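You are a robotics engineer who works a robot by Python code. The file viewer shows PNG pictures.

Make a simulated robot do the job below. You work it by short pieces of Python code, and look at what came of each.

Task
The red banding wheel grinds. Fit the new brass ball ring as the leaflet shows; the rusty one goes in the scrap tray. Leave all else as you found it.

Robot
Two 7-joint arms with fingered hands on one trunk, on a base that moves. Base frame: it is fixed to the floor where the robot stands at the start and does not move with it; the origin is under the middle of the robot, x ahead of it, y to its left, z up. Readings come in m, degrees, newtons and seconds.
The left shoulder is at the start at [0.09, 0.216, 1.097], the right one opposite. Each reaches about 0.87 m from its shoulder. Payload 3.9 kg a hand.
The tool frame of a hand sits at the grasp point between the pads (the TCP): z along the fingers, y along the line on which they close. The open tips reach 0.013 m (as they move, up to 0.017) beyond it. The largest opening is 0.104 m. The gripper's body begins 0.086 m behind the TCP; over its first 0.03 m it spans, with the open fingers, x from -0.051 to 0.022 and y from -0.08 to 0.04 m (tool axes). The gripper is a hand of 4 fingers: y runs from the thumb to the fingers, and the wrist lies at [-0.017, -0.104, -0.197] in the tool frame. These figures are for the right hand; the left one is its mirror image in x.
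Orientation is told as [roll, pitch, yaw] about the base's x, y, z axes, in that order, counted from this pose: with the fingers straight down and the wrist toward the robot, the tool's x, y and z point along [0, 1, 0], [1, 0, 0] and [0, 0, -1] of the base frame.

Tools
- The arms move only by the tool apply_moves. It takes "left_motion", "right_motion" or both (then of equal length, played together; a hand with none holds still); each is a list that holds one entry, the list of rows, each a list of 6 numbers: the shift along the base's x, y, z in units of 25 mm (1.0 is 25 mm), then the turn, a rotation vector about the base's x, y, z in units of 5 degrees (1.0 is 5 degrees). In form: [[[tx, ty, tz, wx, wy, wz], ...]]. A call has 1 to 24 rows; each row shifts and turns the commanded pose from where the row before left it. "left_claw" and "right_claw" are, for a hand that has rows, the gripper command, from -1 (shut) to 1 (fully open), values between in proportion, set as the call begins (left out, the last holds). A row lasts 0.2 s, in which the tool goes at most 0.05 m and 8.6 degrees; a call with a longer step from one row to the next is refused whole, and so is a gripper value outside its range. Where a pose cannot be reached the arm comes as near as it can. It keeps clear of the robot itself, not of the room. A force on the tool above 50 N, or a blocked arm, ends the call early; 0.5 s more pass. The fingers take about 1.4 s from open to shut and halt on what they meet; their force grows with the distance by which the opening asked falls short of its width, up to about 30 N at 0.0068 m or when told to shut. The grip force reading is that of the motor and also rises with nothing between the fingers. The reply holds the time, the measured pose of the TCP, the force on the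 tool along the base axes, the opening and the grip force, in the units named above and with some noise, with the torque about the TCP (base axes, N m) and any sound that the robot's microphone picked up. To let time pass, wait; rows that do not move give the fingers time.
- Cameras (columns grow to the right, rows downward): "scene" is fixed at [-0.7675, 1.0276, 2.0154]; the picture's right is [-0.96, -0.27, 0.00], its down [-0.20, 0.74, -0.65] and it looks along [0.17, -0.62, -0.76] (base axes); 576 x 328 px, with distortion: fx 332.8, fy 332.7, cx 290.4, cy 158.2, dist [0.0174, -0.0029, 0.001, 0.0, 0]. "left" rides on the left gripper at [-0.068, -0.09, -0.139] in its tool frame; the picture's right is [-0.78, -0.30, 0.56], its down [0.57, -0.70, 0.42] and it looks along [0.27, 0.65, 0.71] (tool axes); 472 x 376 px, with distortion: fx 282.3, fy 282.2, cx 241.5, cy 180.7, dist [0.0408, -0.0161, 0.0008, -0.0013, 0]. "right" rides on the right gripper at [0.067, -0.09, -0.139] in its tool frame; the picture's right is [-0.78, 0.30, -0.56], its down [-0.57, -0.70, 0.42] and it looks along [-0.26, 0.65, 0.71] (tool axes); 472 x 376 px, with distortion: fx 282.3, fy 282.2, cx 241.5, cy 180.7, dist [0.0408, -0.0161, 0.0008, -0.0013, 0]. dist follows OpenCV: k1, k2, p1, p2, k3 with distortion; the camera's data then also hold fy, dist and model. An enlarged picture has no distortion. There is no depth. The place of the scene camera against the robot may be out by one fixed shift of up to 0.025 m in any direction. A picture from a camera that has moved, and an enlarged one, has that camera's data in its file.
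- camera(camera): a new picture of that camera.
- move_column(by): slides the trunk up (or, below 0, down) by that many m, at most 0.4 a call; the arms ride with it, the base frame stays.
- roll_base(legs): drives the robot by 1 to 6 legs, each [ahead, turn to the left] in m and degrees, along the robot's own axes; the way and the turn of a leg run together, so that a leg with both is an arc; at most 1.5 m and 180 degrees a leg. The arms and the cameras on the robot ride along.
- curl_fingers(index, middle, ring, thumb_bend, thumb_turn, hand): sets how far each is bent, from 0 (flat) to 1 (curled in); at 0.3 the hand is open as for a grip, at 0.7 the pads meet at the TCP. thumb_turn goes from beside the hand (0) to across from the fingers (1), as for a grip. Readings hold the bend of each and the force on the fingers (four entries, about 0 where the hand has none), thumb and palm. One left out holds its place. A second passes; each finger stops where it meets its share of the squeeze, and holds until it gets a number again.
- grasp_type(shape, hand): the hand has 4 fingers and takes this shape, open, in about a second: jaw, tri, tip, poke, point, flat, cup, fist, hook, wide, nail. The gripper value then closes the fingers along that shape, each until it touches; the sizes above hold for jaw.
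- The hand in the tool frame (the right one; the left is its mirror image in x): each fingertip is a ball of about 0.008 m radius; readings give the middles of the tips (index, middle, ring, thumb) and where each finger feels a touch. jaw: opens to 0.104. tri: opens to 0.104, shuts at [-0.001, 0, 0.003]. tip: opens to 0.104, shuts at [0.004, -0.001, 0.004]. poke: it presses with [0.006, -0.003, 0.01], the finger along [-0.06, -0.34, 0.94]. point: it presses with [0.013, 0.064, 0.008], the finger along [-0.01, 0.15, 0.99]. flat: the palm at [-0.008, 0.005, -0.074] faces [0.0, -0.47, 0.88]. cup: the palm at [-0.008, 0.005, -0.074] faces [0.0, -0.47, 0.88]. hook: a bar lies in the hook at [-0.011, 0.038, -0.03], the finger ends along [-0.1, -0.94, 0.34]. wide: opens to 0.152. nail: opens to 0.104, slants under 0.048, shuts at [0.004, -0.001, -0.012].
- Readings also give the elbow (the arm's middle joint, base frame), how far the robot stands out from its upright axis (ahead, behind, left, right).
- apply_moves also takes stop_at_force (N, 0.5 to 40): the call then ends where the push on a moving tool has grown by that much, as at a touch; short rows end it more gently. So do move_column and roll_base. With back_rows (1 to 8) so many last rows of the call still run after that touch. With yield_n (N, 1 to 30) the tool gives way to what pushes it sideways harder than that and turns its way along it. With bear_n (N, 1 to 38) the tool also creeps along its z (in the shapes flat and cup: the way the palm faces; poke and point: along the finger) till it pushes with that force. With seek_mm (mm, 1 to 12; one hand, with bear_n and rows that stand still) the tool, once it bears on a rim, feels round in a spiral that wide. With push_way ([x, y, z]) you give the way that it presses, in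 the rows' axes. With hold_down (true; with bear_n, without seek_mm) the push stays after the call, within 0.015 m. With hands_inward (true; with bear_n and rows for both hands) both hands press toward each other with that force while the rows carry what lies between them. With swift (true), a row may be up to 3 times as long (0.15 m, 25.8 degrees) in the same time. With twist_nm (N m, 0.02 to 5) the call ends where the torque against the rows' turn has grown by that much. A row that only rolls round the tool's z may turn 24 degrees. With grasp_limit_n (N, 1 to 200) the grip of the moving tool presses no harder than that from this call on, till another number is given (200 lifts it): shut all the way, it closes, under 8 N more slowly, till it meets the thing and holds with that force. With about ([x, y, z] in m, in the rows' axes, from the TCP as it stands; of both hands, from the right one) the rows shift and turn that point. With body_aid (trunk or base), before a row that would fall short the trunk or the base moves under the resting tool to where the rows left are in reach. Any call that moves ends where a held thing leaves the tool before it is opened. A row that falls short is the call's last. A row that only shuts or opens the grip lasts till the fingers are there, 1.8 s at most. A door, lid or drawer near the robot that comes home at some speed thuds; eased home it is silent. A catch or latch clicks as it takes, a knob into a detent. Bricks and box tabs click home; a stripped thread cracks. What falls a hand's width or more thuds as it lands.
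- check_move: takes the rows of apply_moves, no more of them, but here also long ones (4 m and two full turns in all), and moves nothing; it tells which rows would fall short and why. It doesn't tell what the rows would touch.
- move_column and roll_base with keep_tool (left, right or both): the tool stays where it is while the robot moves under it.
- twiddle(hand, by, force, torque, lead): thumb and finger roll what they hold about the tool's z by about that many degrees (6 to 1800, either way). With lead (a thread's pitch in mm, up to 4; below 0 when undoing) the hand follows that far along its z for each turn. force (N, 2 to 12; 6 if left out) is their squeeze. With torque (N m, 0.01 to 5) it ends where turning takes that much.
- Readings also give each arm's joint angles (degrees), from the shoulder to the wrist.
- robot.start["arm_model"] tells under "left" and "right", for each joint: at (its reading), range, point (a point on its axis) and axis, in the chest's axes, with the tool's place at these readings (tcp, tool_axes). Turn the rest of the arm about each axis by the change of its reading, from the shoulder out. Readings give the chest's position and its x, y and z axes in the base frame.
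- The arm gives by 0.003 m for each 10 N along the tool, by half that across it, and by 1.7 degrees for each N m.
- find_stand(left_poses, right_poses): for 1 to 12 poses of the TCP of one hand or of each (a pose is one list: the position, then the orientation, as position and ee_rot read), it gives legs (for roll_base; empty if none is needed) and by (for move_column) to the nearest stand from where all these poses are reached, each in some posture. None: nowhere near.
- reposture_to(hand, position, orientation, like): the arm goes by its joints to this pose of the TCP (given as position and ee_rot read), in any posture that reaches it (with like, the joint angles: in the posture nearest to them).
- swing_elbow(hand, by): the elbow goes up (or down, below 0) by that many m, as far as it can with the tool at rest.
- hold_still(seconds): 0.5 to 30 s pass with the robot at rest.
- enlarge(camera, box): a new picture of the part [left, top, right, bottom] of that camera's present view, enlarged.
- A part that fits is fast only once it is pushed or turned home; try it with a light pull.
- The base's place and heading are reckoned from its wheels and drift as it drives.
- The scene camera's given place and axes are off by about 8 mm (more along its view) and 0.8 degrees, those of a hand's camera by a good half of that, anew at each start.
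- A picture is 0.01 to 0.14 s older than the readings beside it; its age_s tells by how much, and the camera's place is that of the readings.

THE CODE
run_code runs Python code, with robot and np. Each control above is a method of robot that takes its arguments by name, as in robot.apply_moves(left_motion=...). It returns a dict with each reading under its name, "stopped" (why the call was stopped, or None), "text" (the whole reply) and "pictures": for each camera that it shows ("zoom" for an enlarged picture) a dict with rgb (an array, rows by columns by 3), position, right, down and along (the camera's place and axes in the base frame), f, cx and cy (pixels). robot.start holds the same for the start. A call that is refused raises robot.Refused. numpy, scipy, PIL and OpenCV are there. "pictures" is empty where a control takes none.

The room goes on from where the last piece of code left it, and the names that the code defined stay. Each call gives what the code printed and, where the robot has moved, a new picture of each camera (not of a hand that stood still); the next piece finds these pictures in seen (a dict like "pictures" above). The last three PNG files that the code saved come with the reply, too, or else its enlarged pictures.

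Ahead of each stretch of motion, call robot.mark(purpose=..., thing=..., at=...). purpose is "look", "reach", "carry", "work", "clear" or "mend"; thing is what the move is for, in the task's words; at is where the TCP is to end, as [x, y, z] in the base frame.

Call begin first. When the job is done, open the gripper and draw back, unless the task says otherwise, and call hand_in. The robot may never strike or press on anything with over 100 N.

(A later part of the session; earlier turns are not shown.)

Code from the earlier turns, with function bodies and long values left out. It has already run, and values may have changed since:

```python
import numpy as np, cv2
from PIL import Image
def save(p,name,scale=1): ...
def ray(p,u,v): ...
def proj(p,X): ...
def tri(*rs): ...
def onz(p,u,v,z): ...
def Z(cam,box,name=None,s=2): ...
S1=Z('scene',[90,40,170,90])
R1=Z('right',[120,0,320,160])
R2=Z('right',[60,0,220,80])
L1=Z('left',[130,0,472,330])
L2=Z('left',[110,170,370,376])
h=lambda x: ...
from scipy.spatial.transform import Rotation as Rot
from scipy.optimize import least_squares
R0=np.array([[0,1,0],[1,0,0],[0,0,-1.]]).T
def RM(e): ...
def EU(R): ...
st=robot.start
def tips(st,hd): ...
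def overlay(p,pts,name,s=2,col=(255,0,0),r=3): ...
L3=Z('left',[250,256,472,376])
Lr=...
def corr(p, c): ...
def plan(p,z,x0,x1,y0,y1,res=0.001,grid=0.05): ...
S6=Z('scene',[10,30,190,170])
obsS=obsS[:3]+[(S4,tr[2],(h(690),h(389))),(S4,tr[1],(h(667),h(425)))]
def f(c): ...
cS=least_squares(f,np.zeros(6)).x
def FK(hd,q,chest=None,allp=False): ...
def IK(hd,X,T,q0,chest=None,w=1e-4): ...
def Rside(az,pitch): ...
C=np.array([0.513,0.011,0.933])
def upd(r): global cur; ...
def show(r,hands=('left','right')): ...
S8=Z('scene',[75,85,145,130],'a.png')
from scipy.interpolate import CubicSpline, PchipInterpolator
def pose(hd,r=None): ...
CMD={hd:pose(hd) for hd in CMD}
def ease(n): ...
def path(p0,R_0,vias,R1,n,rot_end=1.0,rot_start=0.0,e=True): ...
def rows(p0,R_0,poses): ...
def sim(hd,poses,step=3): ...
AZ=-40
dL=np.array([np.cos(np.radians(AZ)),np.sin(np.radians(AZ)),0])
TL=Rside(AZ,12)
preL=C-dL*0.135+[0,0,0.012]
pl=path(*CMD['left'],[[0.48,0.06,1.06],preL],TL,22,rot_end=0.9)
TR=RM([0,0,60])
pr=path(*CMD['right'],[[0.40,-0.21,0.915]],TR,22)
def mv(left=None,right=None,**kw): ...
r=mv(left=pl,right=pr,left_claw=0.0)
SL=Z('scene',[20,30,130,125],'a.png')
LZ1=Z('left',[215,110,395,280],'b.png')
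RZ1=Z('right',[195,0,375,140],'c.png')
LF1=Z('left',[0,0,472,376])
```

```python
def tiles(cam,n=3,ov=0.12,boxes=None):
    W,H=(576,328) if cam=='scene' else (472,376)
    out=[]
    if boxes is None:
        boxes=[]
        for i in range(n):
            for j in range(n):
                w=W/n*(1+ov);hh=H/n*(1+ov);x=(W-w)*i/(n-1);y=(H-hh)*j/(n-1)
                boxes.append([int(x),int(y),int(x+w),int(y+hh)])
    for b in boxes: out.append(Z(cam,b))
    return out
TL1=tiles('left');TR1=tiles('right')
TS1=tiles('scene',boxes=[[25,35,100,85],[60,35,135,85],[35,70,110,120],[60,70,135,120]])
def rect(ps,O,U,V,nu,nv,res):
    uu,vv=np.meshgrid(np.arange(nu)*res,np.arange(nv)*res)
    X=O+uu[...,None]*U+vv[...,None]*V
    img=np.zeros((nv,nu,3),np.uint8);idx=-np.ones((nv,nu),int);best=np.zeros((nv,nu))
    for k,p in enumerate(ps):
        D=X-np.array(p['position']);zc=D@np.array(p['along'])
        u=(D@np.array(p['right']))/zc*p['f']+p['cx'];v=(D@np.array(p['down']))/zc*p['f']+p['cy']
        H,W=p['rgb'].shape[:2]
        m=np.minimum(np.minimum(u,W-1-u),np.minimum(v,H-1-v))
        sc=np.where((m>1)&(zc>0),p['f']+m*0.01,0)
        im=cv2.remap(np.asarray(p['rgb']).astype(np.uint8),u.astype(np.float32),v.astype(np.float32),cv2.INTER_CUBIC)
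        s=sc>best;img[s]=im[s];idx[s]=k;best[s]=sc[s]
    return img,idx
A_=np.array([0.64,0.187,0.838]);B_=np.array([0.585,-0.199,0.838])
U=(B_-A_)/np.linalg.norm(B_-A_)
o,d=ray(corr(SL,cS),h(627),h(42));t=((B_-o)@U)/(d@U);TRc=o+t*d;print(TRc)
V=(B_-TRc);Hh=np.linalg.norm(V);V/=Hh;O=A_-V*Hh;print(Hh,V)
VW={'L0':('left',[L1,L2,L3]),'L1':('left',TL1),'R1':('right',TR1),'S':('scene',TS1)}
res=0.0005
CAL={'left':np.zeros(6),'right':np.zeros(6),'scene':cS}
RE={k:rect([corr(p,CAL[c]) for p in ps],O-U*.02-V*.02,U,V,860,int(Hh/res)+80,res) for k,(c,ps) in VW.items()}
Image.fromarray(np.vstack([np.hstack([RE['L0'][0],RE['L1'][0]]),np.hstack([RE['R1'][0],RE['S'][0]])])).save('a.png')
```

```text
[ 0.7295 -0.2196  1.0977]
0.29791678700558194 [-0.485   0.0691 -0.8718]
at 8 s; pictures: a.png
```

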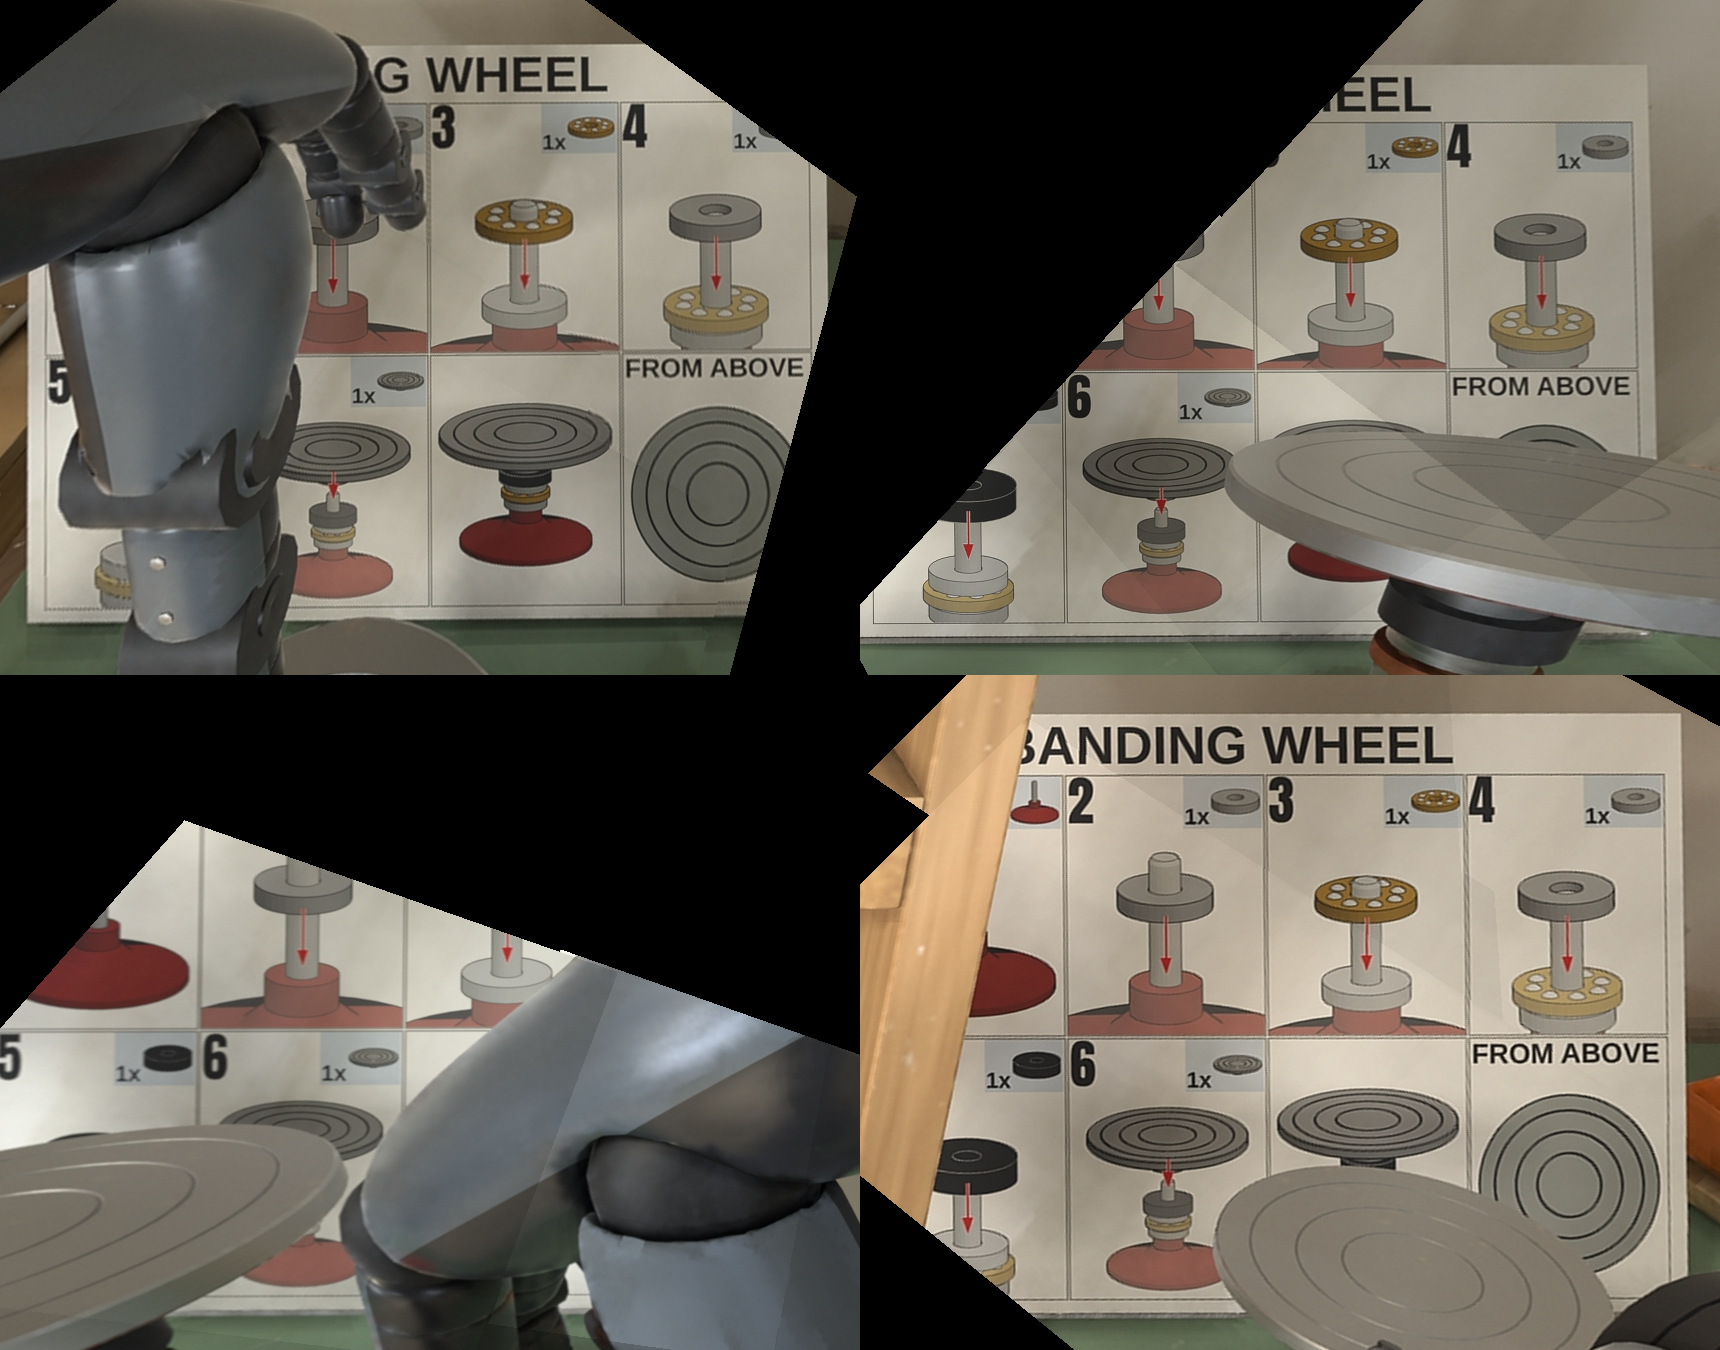

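```python
sift=cv2.SIFT_create(contrastThreshold=0.02)
def gray(im): return cv2.cvtColor(im,cv2.COLOR_RGB2GRAY)
def hp(im,s=6):
    g=gray(im).astype(np.float32);g=cv2.GaussianBlur(g,(0,0),1.2);return g-cv2.GaussianBlur(g,(0,0),s)
def match(ka,kb,RE,VW,O0,U,V,res,win=22,srch=60,thr=0.75,maxn=120):
    (ia,xa),(ib,xb)=RE[ka],RE[kb]
    A,B=hp(ia),hp(ib)
    mask=cv2.erode((xa>=0).astype(np.uint8),np.ones((2*win+5,)*2,np.uint8))
    pts=cv2.goodFeaturesToTrack(cv2.GaussianBlur(gray(ia),(0,0),1.5),500,0.005,14,mask=mask,blockSize=9)[:,0].astype(int)
    M=[]
    for u,v in pts:
        if min(u,v)<win or u+win>=A.shape[1] or v+win>=A.shape[0]: continue
        T=A[v-win:v+win+1,u-win:u+win+1]
        u0,v0=max(0,u-win-srch),max(0,v-win-srch)
        S=B[v0:v+win+srch+1,u0:u+win+srch+1]
        c=cv2.matchTemplate(S,T,cv2.TM_CCOEFF_NORMED);_,mx,_,(j,i)=cv2.minMaxLoc(c)
        if mx<thr or i in(0,c.shape[0]-1) or j in(0,c.shape[1]-1): continue
        dj=(c[i,j-1]-c[i,j+1])/(2*(c[i,j-1]-2*mx+c[i,j+1])-1e-9);di=(c[i-1,j]-c[i+1,j])/(2*(c[i-1,j]-2*mx+c[i+1,j])-1e-9)
        M.append((u,v,u0+j+win+dj,v0+i+win+di))
    M=np.array(M)
    if len(M)<6: return []
    Hm,inl=cv2.findHomography(M[:,:2],M[:,2:],cv2.RANSAC,1.5)
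    M=M[inl[:,0]>0][:maxn]
    out=[]
    for u,v,u2,v2 in M:
        o=[]
        for k,x,(a,b) in((ka,xa,(u,v)),(kb,xb,(u2,v2))):
            t=x[int(round(b)),int(round(a))]
            if t<0: break
            cam,ps=VW[k];p=corr(ps[t],CAL[cam]);X=O0+a*res*U+b*res*V
            D=X-p['position'];dc=np.array([D@p['right'],D@p['down'],D@p['along']]);o.append((k,dc/np.linalg.norm(dc)))
        if len(o)==2: out.append(o)
    return out
O0=O-U*.02-V*.02
MM={}
for a,b in [('L0','L1'),('L0','S'),('L1','S'),('R1','S'),('R1','L1'),('R1','L0')]:
    MM[a,b]=match(a,b,RE,VW,O0,U,V,res);print(a,b,len(MM[a,b]))
VW['R0']=('right',[R1,R2])
def cpose(k,cal,dv):
    cam,ps=VW[k];p=corr(ps[0],cal[cam]+dv.get(k,0));return np.array(p['position']),np.array([p['right'],p['down'],p['along']]).T
def cdir(p,u,v):
    d=np.array([(u-p['cx'])/p['f'],(v-p['cy'])/p['f'],1]);return d/np.linalg.norm(d)
# free points seen in several views
FP=[ [('R0',cdir(R1,257,186)),('S',cdir(S1,h(767),h(299)))],
     [('R0',cdir(R1,90,209)),('S',cdir(S1,h(853),h(460)))],
     [('R0',cdir(R2,h(433),h(118))),('S',cdir(S1,h(503),h(568)))],
     [('R0',cdir(R2,h(620),h(386))),('S',cdir(S1,h(655),h(489)))],
     [('L1',cdir(LZ1,h(231),h(229))),('S',cdir(S8,h(641),h(407)))],
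     [('L1',cdir(LZ1,h(391),h(217))),('S',cdir(S8,h(525),h(372)))],
     [('L1',cdir(LZ1,h(486),h(47))),('S',cdir(S8,h(425),h(473)))]]
N0=np.cross(U,V)
def solve(extra=None,x0e=np.zeros(0)):
    ks=[k for k in VW if k!='S']
    def unpack(x):
        cal={'left':x[:6],'right':x[6:12],'scene':x[12:18]};dv={k:x[21+6*i:27+6*i] for i,k in enumerate(ks)}
        return cal,dv,x[18:21],x[21+6*len(ks):]
    def f(x):
        cal,dv,pl_,xe=unpack(x);CP={k:cpose(k,cal,dv) for k in VW}
        n=N0+pl_[0]*U+pl_[1]*V;p0=O+U*.2+V*.15+N0*pl_[2];r=[]
        for (a,b),m in MM.items():
            if not m: continue
            Xs=[]
            for j,k in enumerate((a,b)):
                o,A=CP[k];D=np.array([mm[j][1] for mm in m])@A.T
                Xs.append(o+D*(((p0-o)@n)/(D@n))[:,None])
            r.append(((Xs[0]-Xs[1])@np.c_[U,V]).ravel()/(0.0006 if 'S' in(a,b) else 0.0004))
        for fp in FP:
            rs=[(CP[k][0],CP[k][1]@d) for k,d in fp];X,_=tri(*rs)
            for (o,d),(k,_) in zip(rs,fp): r.append(np.cross(X-o,d)/0.0005)
        for p,X,uv in obsS: r.append((proj(corr(p,cal['scene']),X)[0]-uv)/2)
        for c in('left','right'): r+= [cal[c][:3]/0.004,cal[c][3:]/0.007]
        r+=[cal['scene'][:3]/0.015,cal['scene'][3:]/0.012]
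        for k in ks: r+=[dv[k][:3]/0.0004,dv[k][3:]/0.0015]
        if extra: r.append(extra(CP,xe,cal))
        return np.concatenate(r)
    x0=np.r_[CAL['left'],CAL['right'],CAL['scene'],np.zeros(3+6*len(ks)),x0e]
    s=least_squares(f,x0,loss='soft_l1',x_scale=0.003)
    cal,dv,pl_,xe=unpack(s.x);print('rms',np.sqrt(np.mean(s.fun**2)),len(s.fun))
    sd=np.sqrt(np.diag(np.linalg.pinv(s.jac.T@s.jac)))
    for i,c in enumerate(cal): print(c,cal[c],'sd',sd[6*i:6*i+6])
    return cal,dv,pl_,xe,sd[21+6*len(ks):]
cal,dv,pl_,_,_=solve();print(dv,pl_)
CP={k:cpose(k,cal,dv) for k in VW}
for fp in FP: print(tri(*[(CP[k][0],CP[k][1]@d) for k,d in fp]))
```

```text
L0 L1 119
L0 S 120
L1 S 120
R1 S 50
R1 L1 22
R1 L0 28
rms 0.34688124528937675 1012
left [-0.0058  0.0024 -0.0074 -0.0025 -0.0012  0.0046] sd [0.001  0.0013 0.0018 0.0014 0.0016 0.002 ]
right [ 0.0002  0.0026  0.0072 -0.0039  0.0033  0.0011] sd [0.0014 0.0019 0.0018 0.0024 0.003  0.0025]
scene [-0.004   0.0056  0.0042  0.0002 -0.0125 -0.0021] sd [0.0046 0.004  0.0047 0.0019 0.002  0.002 ]
{'L0': array([ 0.    , -0.    ,  0.0002,  0.0003,  0.0001, -0.0002]), 'L1': array([-0.    ,  0.    , -0.0002, -0.0004, -0.0001,  0.0004]), 'R1': array([ 0.    ,  0.0001,  0.    , -0.0001,  0.0003,  0.0005]), 'R0': array([-0.    , -0.    ,  0.    , -0.    , -0.0001, -0.0005])} [-0.0027  0.0126  0.0039]
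(array([ 0.5455, -0.3714,  0.8718]), [2.4351073695738152e-05, 2.4351073695824126e-05])
(array([ 0.4736, -0.3079,  0.8418]), [0.00045041471257286736, 0.0004504147125727003])
(array([ 0.5882, -0.2048,  0.8358]), [0.0005499599302183036, 0.000549959930218164])
(array([ 0.5587, -0.2761,  0.8324]), [4.946347784193566e-05, 4.946347784198152e-05])
(array([0.4788, 0.0374, 0.8469]), [1.10779630850469e-05, 1.1077963084967617e-05])
(array([0.5284, 0.0341, 0.8489]), [2.4222910017038785e-05, 2.4222910016946946e-05])
(array([0.5509, 0.074 , 0.8298]), [7.45511456618491e-05, 7.455114566175269e-05])
at 8 s; pictures: none, as the robot has not moved
```

```python
CAL=cal
def circ(c,r,z,n=180):
    a=np.linspace(0,2*np.pi,n,endpoint=False);return np.c_[c[0]+r*np.cos(a),c[1]+r*np.sin(a),np.full(n,z)]
def cres(o,A,dirs,c,r,z,nrm=None):
    # angular distance of rays to a circle
    a=np.linspace(0,2*np.pi,361)
    if nrm is None: e1,e2=np.array([1.,0,0]),np.array([0,1.,0])
    else:
        e1=np.cross([0,1,0],nrm);e1/=np.linalg.norm(e1);e2=np.cross(nrm,e1)
    X=np.array([c[0],c[1],z])+r*(np.outer(np.cos(a),e1)+np.outer(np.sin(a),e2))
    D=(X-o)@A;uv=D[:,:2]/D[:,2:];q=dirs[:,:2]/dirs[:,2:]
    mid=(uv[1:]+uv[:-1])/2
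    i=np.argmin(((q[:,None]-mid[None])**2).sum(2),1)
    t=uv[i+1]-uv[i];t/=np.linalg.norm(t,axis=1)[:,None];w=q-uv[i]
    return t[:,0]*w[:,1]-t[:,1]*w[:,0]
def dirs(p,pts,s=2): return np.array([cdir(p,(u+.5)/s-.5,(v+.5)/s-.5) for u,v in pts])
CO=[ # view, dirs, radius name, height name
('L0',dirs(L3,Lr[2:]),'rp','zt'),
('L0',dirs(L3,[(135,720),(150,645),(250,503),(330,457),(420,442),(520,457),(620,497),(720,572),(850,725)]),'g3','zt'),
('L0',dirs(L3,[(222,745),(240,665),(290,600),(360,560),(430,548),(520,567),(620,625),(720,742)]),'g2','zt'),
('L0',dirs(L3,[(325,745),(360,690),(435,663),(510,682),(588,745)]),'g1','zt'),
('L1',dirs(LZ1,[(375,645),(400,603),(480,548),(560,520),(606,527),(570,572),(480,627),(410,652)]),'g1','zt'),
('R1',dirs(RZ1,[(492,20),(515,80),(580,165),(650,218),(695,226),(709,195),(680,125),(620,55)]),'g1','zt'),
('R1',dirs(RZ1,[(425,10),(470,100),(560,205),(660,282),(740,307),(775,270),(745,175)]),'g2','zt'),
('R1',dirs(RZ1,[(362,10),(420,105),(520,225),(640,330),(770,387),(830,365),(835,300)]),'g3','zt'),
('R1',dirs(RZ1,[(690,30),(745,100),(805,185),(852,272),(876,350)]),'rp','zt'),
('R1',dirs(RZ1,[(268,10),(310,90),(378,186),(460,280),(545,357),(640,425),(720,466),(780,477)]),'rp','zb'),
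('L1',dirs(LZ1,[(215,595),(270,549),(325,508),(420,452),(505,406),(570,378),(640,352),(740,332)]),'rp','zb'),
('L1',dirs(LZ1,[(440,685),(540,630),(640,571),(720,512),(795,443)]),'rp','zt'),
('L1',dirs(LZ1,[(142,147),(200,104),(280,62),(380,42),(440,54)]),'rb','z0'),
('R1',dirs(RZ1,[(58,370),(80,450),(130,535),(200,610),(280,668),(350,688)]),'rb','z0'),
('L1',dirs(LZ1,[(300,452),(325,418),(380,380),(440,358),(465,357)]),'rs','zs0'),
('R1',dirs(RZ1,[(360,232),(380,280),(420,327),(470,365),(505,377)]),'rs','zs0'),
('L1',dirs(LZ1,[(322,495),(345,463),(400,427),(460,402),(490,399)]),'rs','zs1'),
('L1',dirs(LZ1,[(277,402),(295,368),(340,334),(390,313),(420,309)]),'rr','zr0'),
('L1',dirs(LZ1,[(288,420),(305,388),(350,354),(400,333),(435,329)]),'rr','zr1'),
('R1',dirs(RZ1,[(323,290),(340,335),(380,382),(425,412),(455,420)]),'rr','zr0'),
('R1',dirs(RZ1,[(340,268),(355,315),(395,362),(440,392),(475,400)]),'rr','zr1'),
('L1',dirs(LZ1,[(273,358),(290,332),(330,303),(380,287)]),'rw','zw0'),
('R1',dirs(RZ1,[(309,325),(325,368),(360,408),(400,434),(422,438)]),'rw','zw0'),
('L1',dirs(LZ1,[(301,420),(325,388),(370,358),(420,343)]),'rw','zu0'),
('R1',dirs(RZ1,[(355,260),(370,305),(405,347),(450,378),(475,386)]),'rw','zu0'),
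]
init=dict(cx=.513,cy=.008,rp=.085,g1=.028,g2=.048,g3=.068,zt=.937,zb=.929,rb=.067,z0=.831,rs=.026,zs0=.895,zs1=.907,rr=.023,zr0=.878,zr1=.885,rw=.02,zw0=.869,zu0=.887)
names=list(init)
def extra(CP,xe,cal):
    m=dict(zip(names,xe))
    return np.concatenate([cres(*CP[k],D,(m['cx'],m['cy']),m[rn],m[zn])/0.0015 for k,D,rn,zn in CO])
cal,dv,pl_,xe,sd=solve(extra,np.array(list(init.values())))
WM=dict(zip(names,xe));print({k:(round(v,4),round(s,4)) for (k,v),s in zip(WM.items(),sd)})
CAL=cal
CP={k:cpose(k,cal,dv) for k in VW}
print([round(float(np.std(cres(*CP[k],D,(WM['cx'],WM['cy']),WM[rn],WM[zn]))/.0015),1) for k,D,rn,zn in CO])
for fp in FP: print(tri(*[(CP[k][0],CP[k][1]@d) for k,d in fp]))
c=(WM['cx'],WM['cy'])
pts=np.vstack([circ(c,WM[a],WM[b],90) for a,b in {(x[2],x[3]) for x in CO}])
overlay(corr(LZ1,CAL['left']+dv['L1']),np.vstack([pts,tips(cur,'left')]),'a.png',r=1,col=(0,255,255));overlay(corr(RZ1,CAL['right']+dv['R1']),pts,'b.png',r=1,col=(0,255,255))
overlay(corr(LF1,CAL['left']),np.vstack([tips(cur,'left'),tips(cur,'right')]),'c.png')
```

```text
rms 0.4547758891709873 1164
left [-0.006   0.0026 -0.0074 -0.0022 -0.0008  0.0047] sd [0.0009 0.0013 0.0018 0.0012 0.0014 0.0017]
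right [ 0.0002  0.0026  0.0076 -0.0038  0.0034  0.0007] sd [0.0009 0.0018 0.0016 0.0019 0.0021 0.0021]
scene [-0.0047  0.0042  0.0044 -0.0004 -0.0122 -0.0024] sd [0.0045 0.0038 0.0047 0.0017 0.002  0.0018]
{'cx': (np.float64(0.5069), np.float64(0.0018)), 'cy': (np.float64(0.0166), np.float64(0.0008)), 'rp': (np.float64(0.0844), np.float64(0.0003)), 'g1': (np.float64(0.0301), np.float64(0.0002)), 'g2': (np.float64(0.0499), np.float64(0.0003)), 'g3': (np.float64(0.0696), np.float64(0.0003)), 'zt': (np.float64(0.9449), np.float64(0.0015)), 'zb': (np.float64(0.937), np.float64(0.0015)), 'rb': (np.float64(0.0649), np.float64(0.0008)), 'z0': (np.float64(0.8328), np.float64(0.0019)), 'rs': (np.float64(0.0255), np.float64(0.0006)), 'zs0': (np.float64(0.8975), np.float64(0.0017)), 'zs1': (np.float64(0.9097), np.float64(0.0017)), 'rr': (np.float64(0.0232), np.float64(0.0004)), 'zr0': (np.float64(0.8811), np.float64(0.0017)), 'zr1': (np.float64(0.8871), np.float64(0.0017)), 'rw': (np.float64(0.0209), np.float64(0.0006)), 'zw0': (np.float64(0.8718), np.float64(0.0017)), 'zu0': (np.float64(0.8896), np.float64(0.0017))}
[0.7, 0.7, 1.0, 0.8, 1.5, 1.1, 1.0, 0.8, 0.4, 0.4, 0.5, 0.5, 0.7, 1.0, 0.2, 0.4, 0.4, 0.3, 0.3, 0.3, 0.4, 0.5, 0.2, 0.2, 0.4]
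(array([ 0.5455, -0.3714,  0.8716]), [4.9844479632077786e-06, 4.9844479633414226e-06])
(array([ 0.4737, -0.308 ,  0.8416]), [0.00044378803105082237, 0.00044378803105082204])
(array([ 0.5881, -0.2048,  0.8355]), [0.0005342118413242035, 0.0005342118413241599])
(array([ 0.5587, -0.2762,  0.8321]), [4.1912985017741934e-05, 4.1912985017991104e-05])
(array([0.4784, 0.0376, 0.8472]), [5.278568539519193e-05, 5.2785685395245e-05])
(array([0.528 , 0.0342, 0.849 ]), [6.638620608734012e-05, 6.63862060874728e-05])
(array([0.5509, 0.0738, 0.8296]), [0.00011162476929500431, 0.00011162476929531152])
at 8 s; pictures: a.png, b.png, c.png
```

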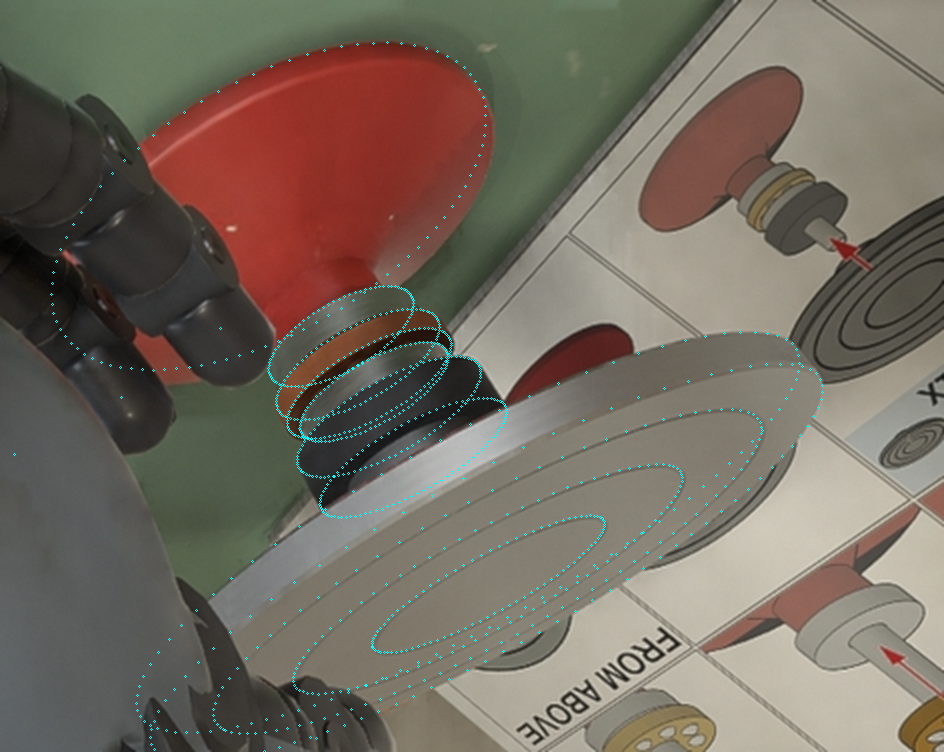

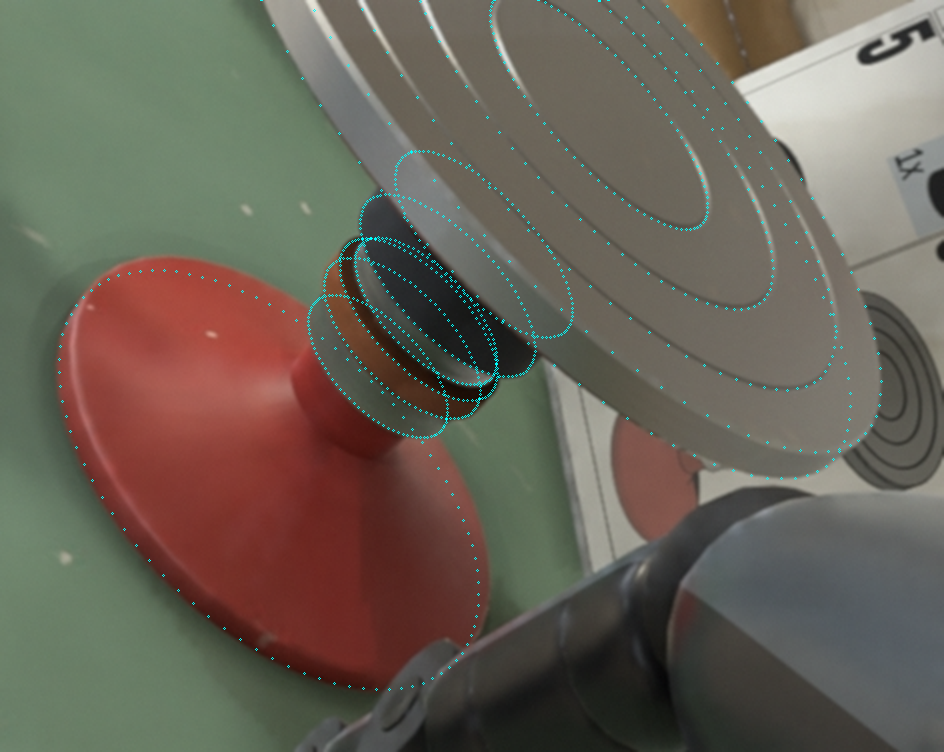

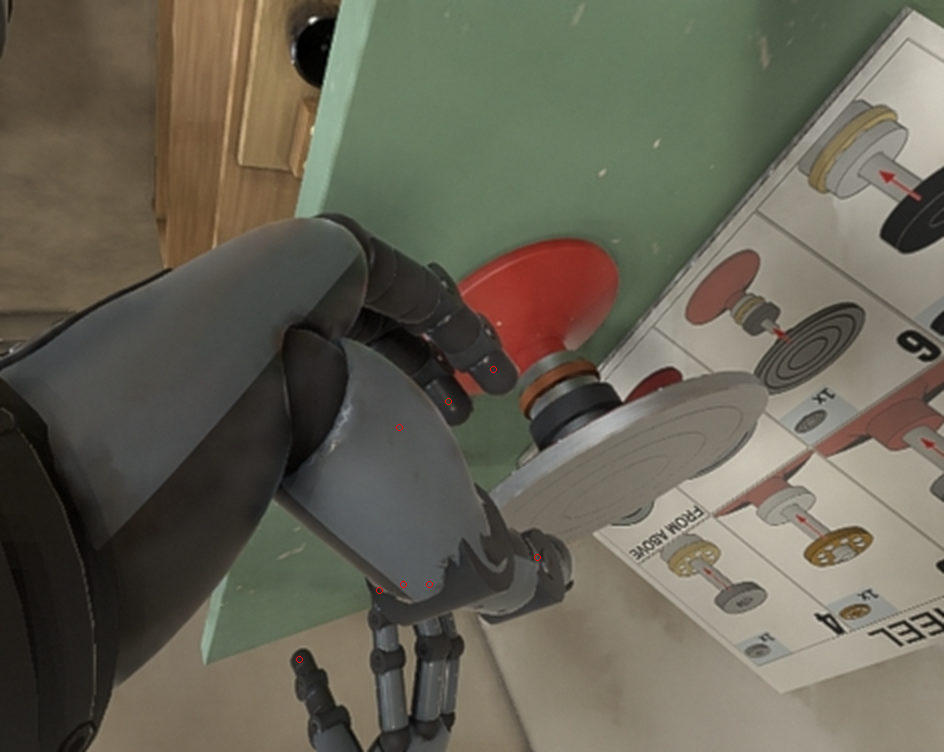

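```python
AX=np.array([WM['cx'],WM['cy']])
xL=TL[:,0]
gL=np.array([AX[0],AX[1],0.9403])-dL*0.046-xL*0.02
print(gL)
CMD['left']=(preL,TL)
robot.mark(purpose='reach',thing='plate of the red banding wheel',at=list(gL))
r=mv(left=path(*CMD['left'],[gL-dL*0.055,gL],TL,10),left_claw=-0.42,stop_at_force=4)
print(r['left_fingertips'],r['left_bend'])
Z('right',[195,0,375,140],'a.png');Z('left',[170,120,400,330],'b.png')
```

```text
[0.4845 0.0615 0.9403]
t 11.6 stopped None
left pos [0.4848, 0.0613, 0.9401] rot [-180.0, 78.0, -39.8] F [0.1, 0.1, 0.1] T [0.03, 0.0, -0.01] w 0.0311 ff 0.1 [0.0, 0.1, 0.1, 0.0, 0.0, 0.0] q [1.0, 56.5, -31.6, 124.5, -147.3, 23.6, 14.6] elb [0.0988, 0.4536, 1.053]
["left joints allow a turn about the tool's z of: [20.0, -20.0]"]
[[-0.009, 0.0233, 0.0038], [0.011, 0.0228, 0.0041], [0.0311, 0.0226, -0.0002], [-0.0011, -0.0237, 0.0035]] [0.58, 0.58, 0.58, 0.58, 1.0]
at 12 s; pictures: scene, left, a.png, b.png
```

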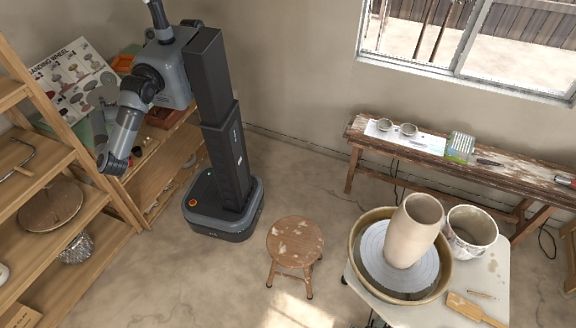

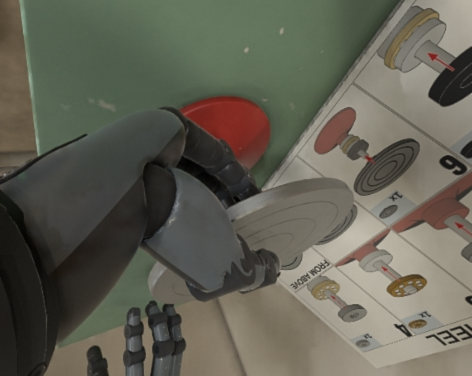

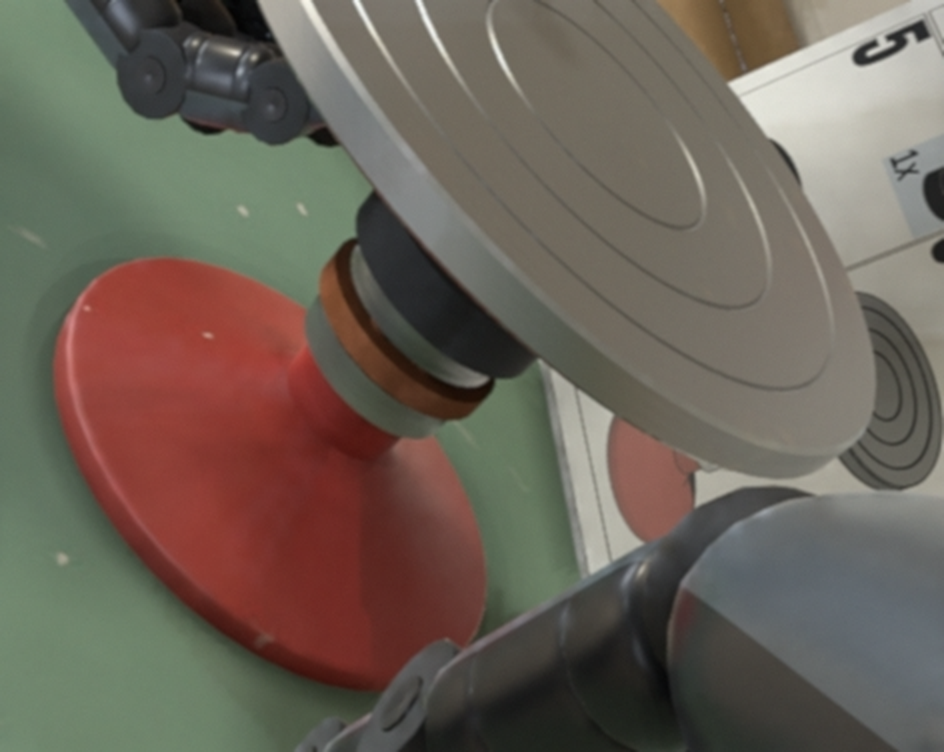

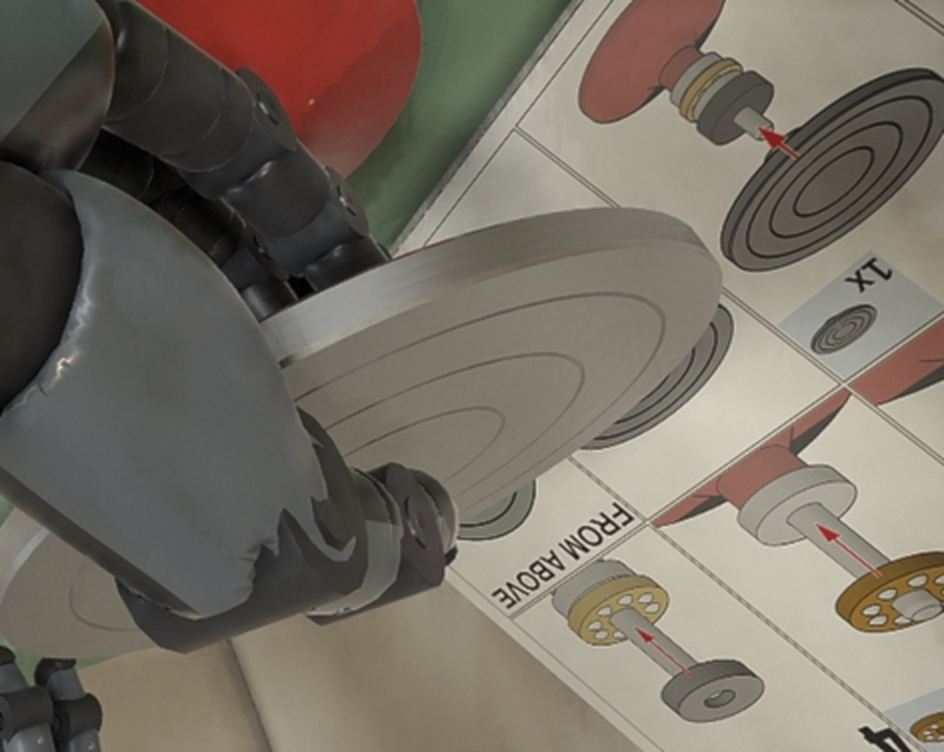

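```python
LREF=Z('left',[215,160,365,280]); LREF2=Z('left',[130,230,250,330]); RREF=Z('right',[195,0,375,140]); ST2=dict(cur); TL2=tiles('left')
def still(hd,n): return [CMD[hd]]*n
robot.mark(purpose='reach',thing='plate of the red banding wheel',at=list(gL))
r=mv(left=still('left',6),left_claw=-1)
print(r['text'])
Z('right',[195,0,375,140],'a.png');Z('left',[170,120,400,330],'b.png')
```

```text
t 14.6 stopped None
left pos [0.4846, 0.0617, 0.9398] rot [-179.6, 78.5, -39.3] F [0.6, -0.6, 0.8] T [0.2, 0.09, 0.01] w 0.0056 ff 30.0 [18.3, 8.8, 5.4, 0.0, 27.8, 0.0] q [0.9, 56.6, -31.5, 124.8, -147.3, 24.2, 14.6] elb [0.1001, 0.4567, 1.0492]
["left joints allow a turn about the tool's z of: [20.0, -20.0]"]
time: 14.6
left_position: [0.4846, 0.0617, 0.9398]
left_ee_rot: [-179.6, 78.5, -39.3]
left_force: [0.6, -0.6, 0.8]
left_mean force: [0.38, -0.05, -0.3]
left_ft_torque: [0.2, 0.09, 0.01]
left_grip_width: 0.0056
left_finger_force: 30.0
left_shape: jaw
left_bend: [0.68, 0.68, 0.68, 0.68, 1.0]
left_finger forces: [18.3, 8.8, 5.4, 0.0, 27.8, 0.0]
left_fingertips: [[-0.0086, 0.0115, 0.0039], [0.0112, 0.0122, 0.0029], [0.0295, 0.0116, 0.0003], [0.0005, -0.009, 0.0026]]
left_touch: [[-0.0073, 0.0067, 0.0042], [0.0102, 0.0075, 0.0039], [0.0294, 0.0061, 0.001], [0.0006, -0.0032, 0.0006]]
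left_joint angles: [0.9, 56.6, -31.5, 124.8, -147.3, 24.2, 14.6]
left_elbow: [0.1001, 0.4567, 1.0492]
right_position: [0.4012, -0.2101, 0.9138]
right_ee_rot: [0.3, 0.2, 59.5]
right_force: [-0.4, 0.4, 0.4]
right_mean force: [0.0, 0.12, -0.05]
right_ft_torque: [0.01, 0.0, -0.03]
right_grip_width: 0.1038
right_finger_force: 0.0
right_shape: jaw
right_bend: [0.3, 0.3, 0.3, 0.3, 0.98]
right_finger forces: [0.1, 0.0, 0.0, 0.0, 0.0, 0.0]
right_fingertips: [[0.0122, 0.0592, 0.003], [-0.0109, 0.0597, 0.0041], [-0.0352, 0.0601, 0.0002], [-0.0004, -0.0592, 0.0012]]
right_joint angles: [-7.6, 23.2, 13.2, 120.8, -121.1, 94.9, 128.6]
right_elbow: [0.0569, -0.3475, 0.9553]
left joints allow a turn about the tool's z of: [20.0, -20.0]
trunk travel left (down, up): [-0.675, 0.265]
robot x, y, heading: [-0.0013, -0.0002, 0.1]
stands out: [0.507, 0.235, 0.535, 0.417]
chest position: [-0.0, 0.0005, 1.221]
chest axes: [[1.0, 0.0, -0.0007], [0.0, 1.0, 0.0001], [0.0007, -0.0001, 1.0]]
at 15 s; pictures: scene, left, a.png, b.png
```

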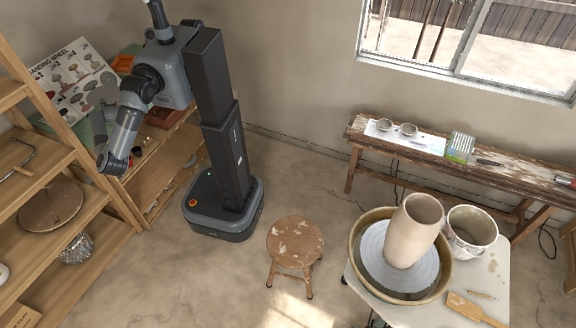

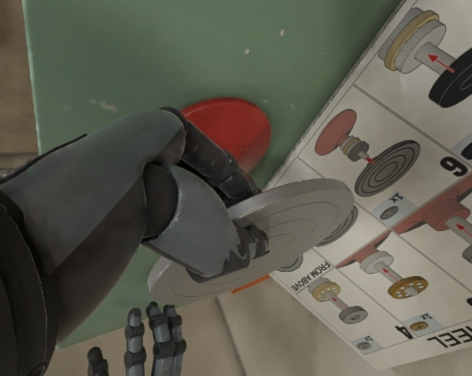

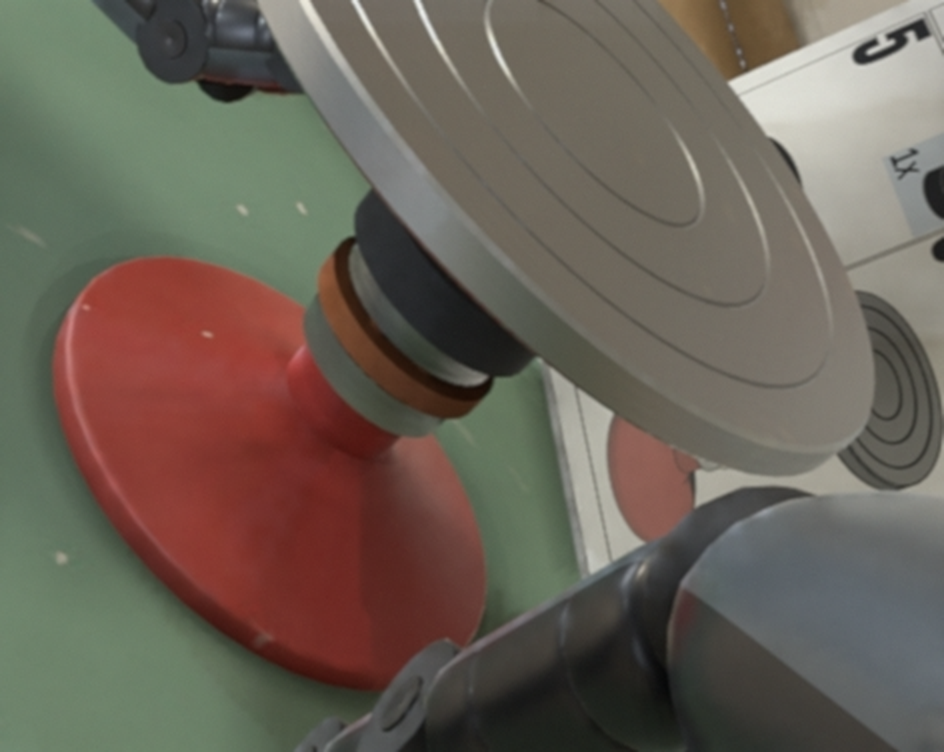

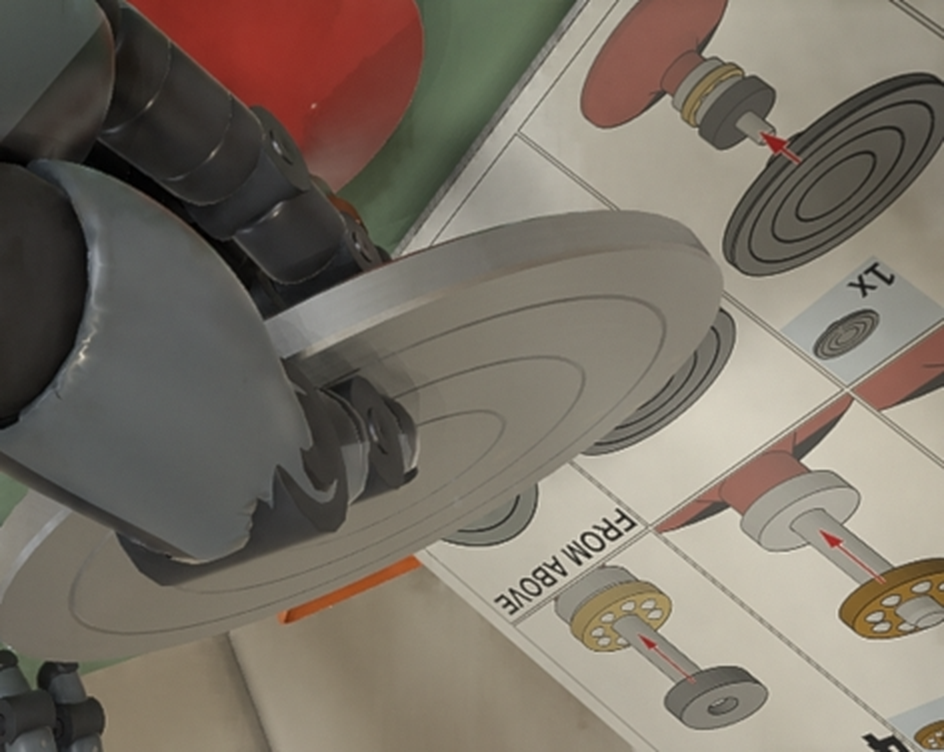

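```python
LG0=Z('left',[130,160,365,340]); ST3=dict(cur)
robot.mark(purpose='work',thing='plate of the red banding wheel',at=list(gL+[0,0,0.04]))
r=mv(left=path(*CMD['left'],[gL+[0,0,0.04]],TL,10)+[(gL+[0,0,0.04],TL)]*2,stop_at_force=12)
print(r.get('left_mean force'),r['left_fingertips'],r['left_touch'])
RZ2=Z('right',[195,0,375,140],'a.png');LG1=Z('left',[130,160,365,340],'b.png');save(LG0,'c.png',2)
```

```text
t 17.1 stopped None
left pos [0.4847, 0.0618, 0.9799] rot [-179.2, 78.5, -38.9] F [-0.5, -0.1, -6.5] T [0.26, 0.13, 0.01] w 0.0056 ff 30.6 [19.3, 9.8, 5.3, 0.0, 28.4, 0.1] q [2.0, 58.6, -27.3, 129.6, -143.4, 29.4, 15.5] elb [0.1048, 0.4626, 1.0588]
["left joints allow a turn about the tool's z of: [20.0, -10.0]"]
[-0.05, 0.63, -6.22] [[-0.0086, 0.0115, 0.0039], [0.0112, 0.0122, 0.0029], [0.0295, 0.0116, 0.0003], [0.0004, -0.0091, 0.0012]] [[-0.0081, 0.0081, 0.0048], [0.0108, 0.0073, 0.005], [0.0298, 0.0067, 0.0012], [-0.0005, -0.0032, 0.0007]]
at 17 s; pictures: scene, left, a.png, b.png, c.png
```

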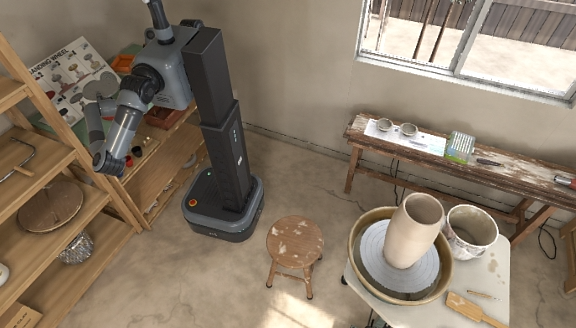

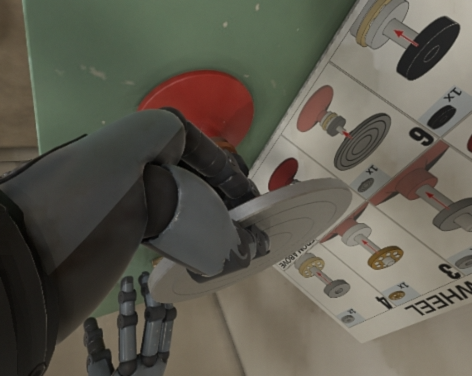

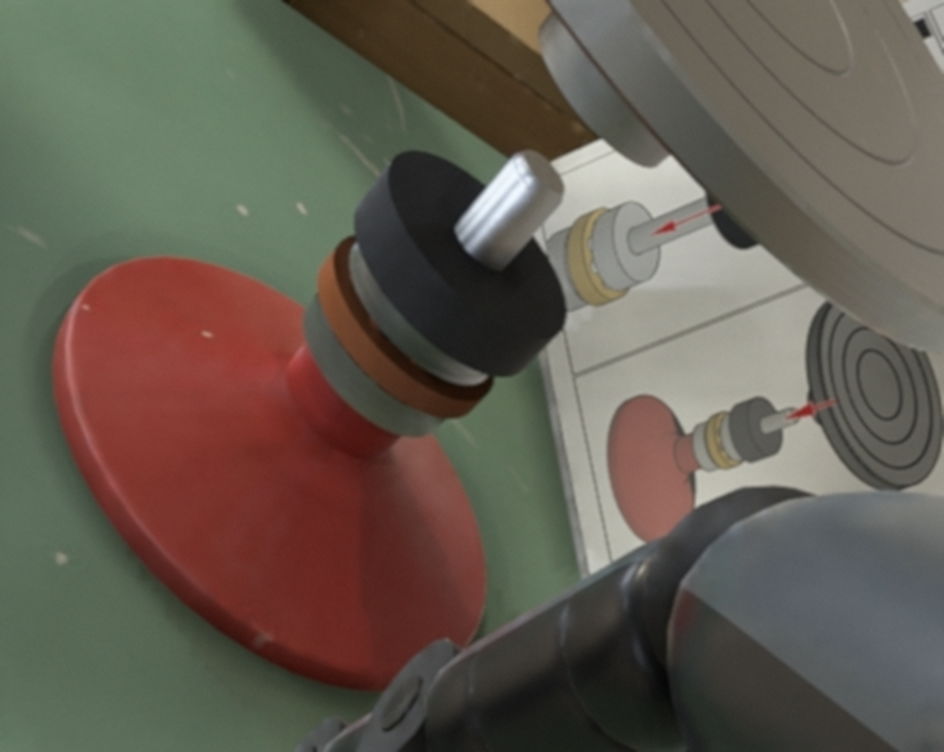

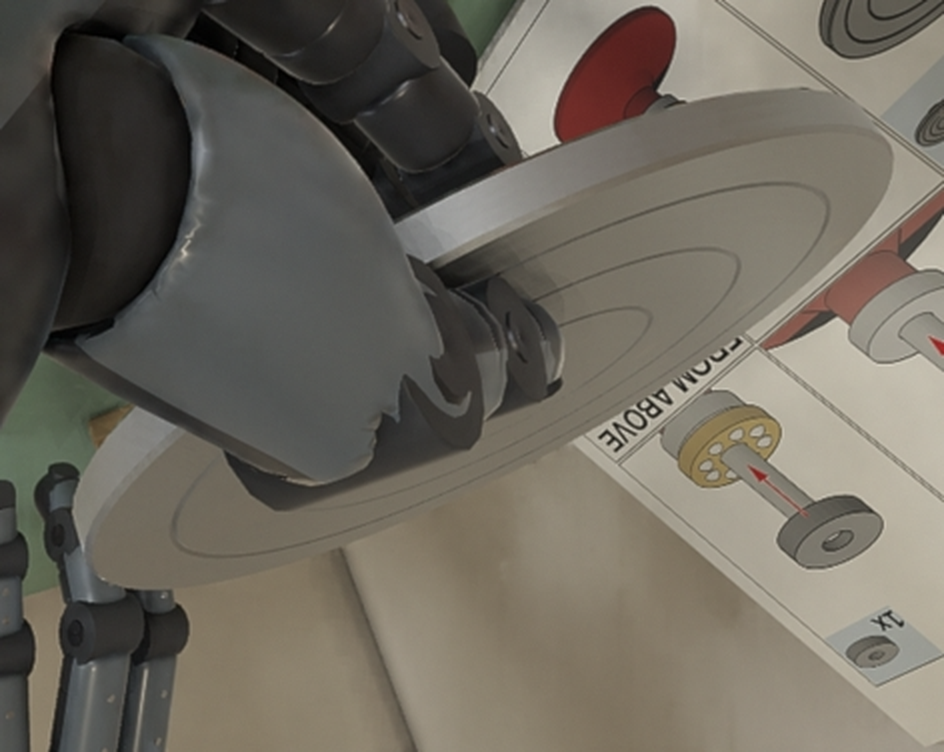

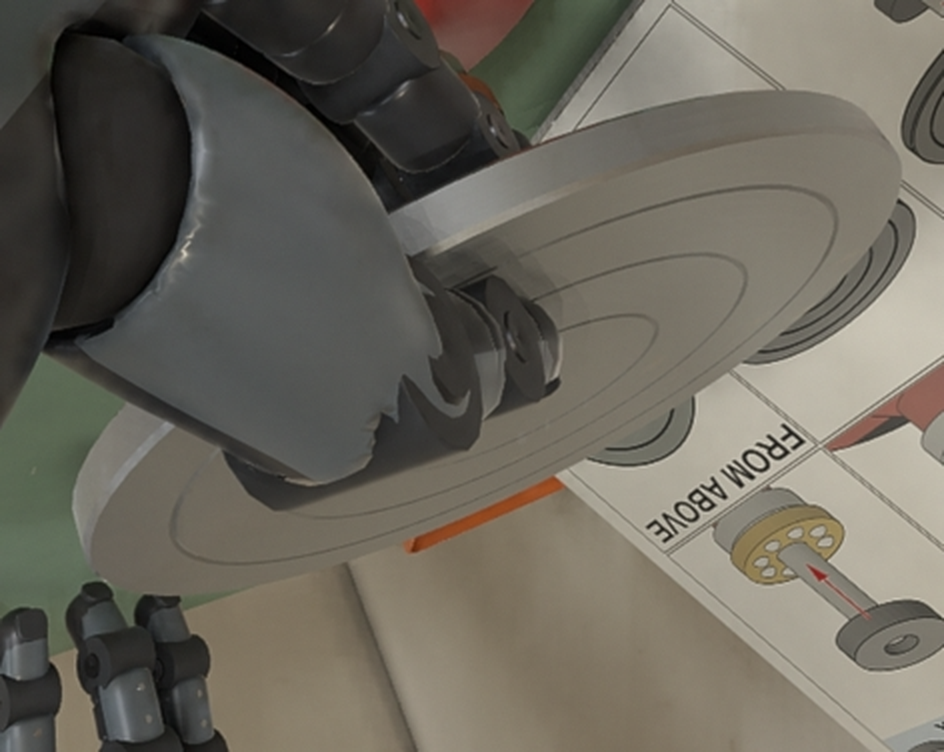

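```python
ST4=dict(cur); TL3=tiles('left'); RZ3=Z('right',[255,15,335,79],'a.png'); RHUB=Z('right',[280,0,360,64],'b.png')
AZH=-70;TH=Rside(AZH,12);dH=np.array([np.cos(np.radians(AZH)),np.sin(np.radians(AZH)),0])
holdL=np.array([0.38,0.175,1.04])-dH*0.046-TH[:,0]*0.02
ph=path(*CMD['left'],[[0.44,0.13,1.01],holdL],TH,16)
sim('left',ph)
print(robot.check_move(left_motion=rows(*CMD['left'],ph))['text'])
Sx=corr(Z('scene',[0,20,160,240]),CAL['scene'])
print('rack foot',onz(Sx,h(440),h(630),0),onz(Sx,h(430),h(632),0))
plan(corr(S6,CAL['scene']),0.831,0.15,0.95,-0.7,0.6,0.001,0.1).save('c.png')
```

```text
2 [0.47  0.083 0.991] [   6.   75.  -32.  129. -129.   16.   11.] 0.0 elb [0.12 0.5  1.13] wr [0.31 0.22 1.05] cam [0.41 0.24 1.05]
5 [0.449 0.116 1.005] [  37.   97.  -65.  133. -130.   -3.   25.] 0.0 elb [0.14 0.51 1.26] wr [0.3  0.27 1.07] cam [0.4  0.28 1.06]
8 [0.425 0.154 1.019] [  52.  109.  -79.  138. -161.  -13.   58.] 0.0 elb [0.1  0.5  1.31] wr [0.29 0.32 1.08] cam [0.4  0.32 1.08]
11 [0.403 0.191 1.03 ] [  32.  118.  -60.  135. -163.  -28.   59.] 0.0 elb [0.08 0.49 1.34] wr [0.29 0.37 1.09] cam [0.39 0.36 1.09]
14 [0.387 0.219 1.038] [  22.  122.  -53.  131. -163.  -40.   57.] 0.0 elb [0.07 0.48 1.36] wr [0.29 0.41 1.1 ] cam [0.39 0.39 1.1 ]
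15 [0.383 0.225 1.04 ] [  19.  123.  -49.  129. -163.  -44.   57.] 0.0 elb [0.08 0.48 1.36] wr [0.29 0.42 1.1 ] cam [0.39 0.39 1.1 ]
every row is in reach
left fingertips at the last pose, as now bent (base frame): [[0.393, 0.222, 1.031], [0.374, 0.216, 1.03], [0.355, 0.213, 1.03], [0.383, 0.225, 1.05]]
rack foot [0.5258 0.2957 0.    ] [0.5447 0.3062 0.    ]
at 17 s; pictures: scene, a.png, b.png, c.png
```

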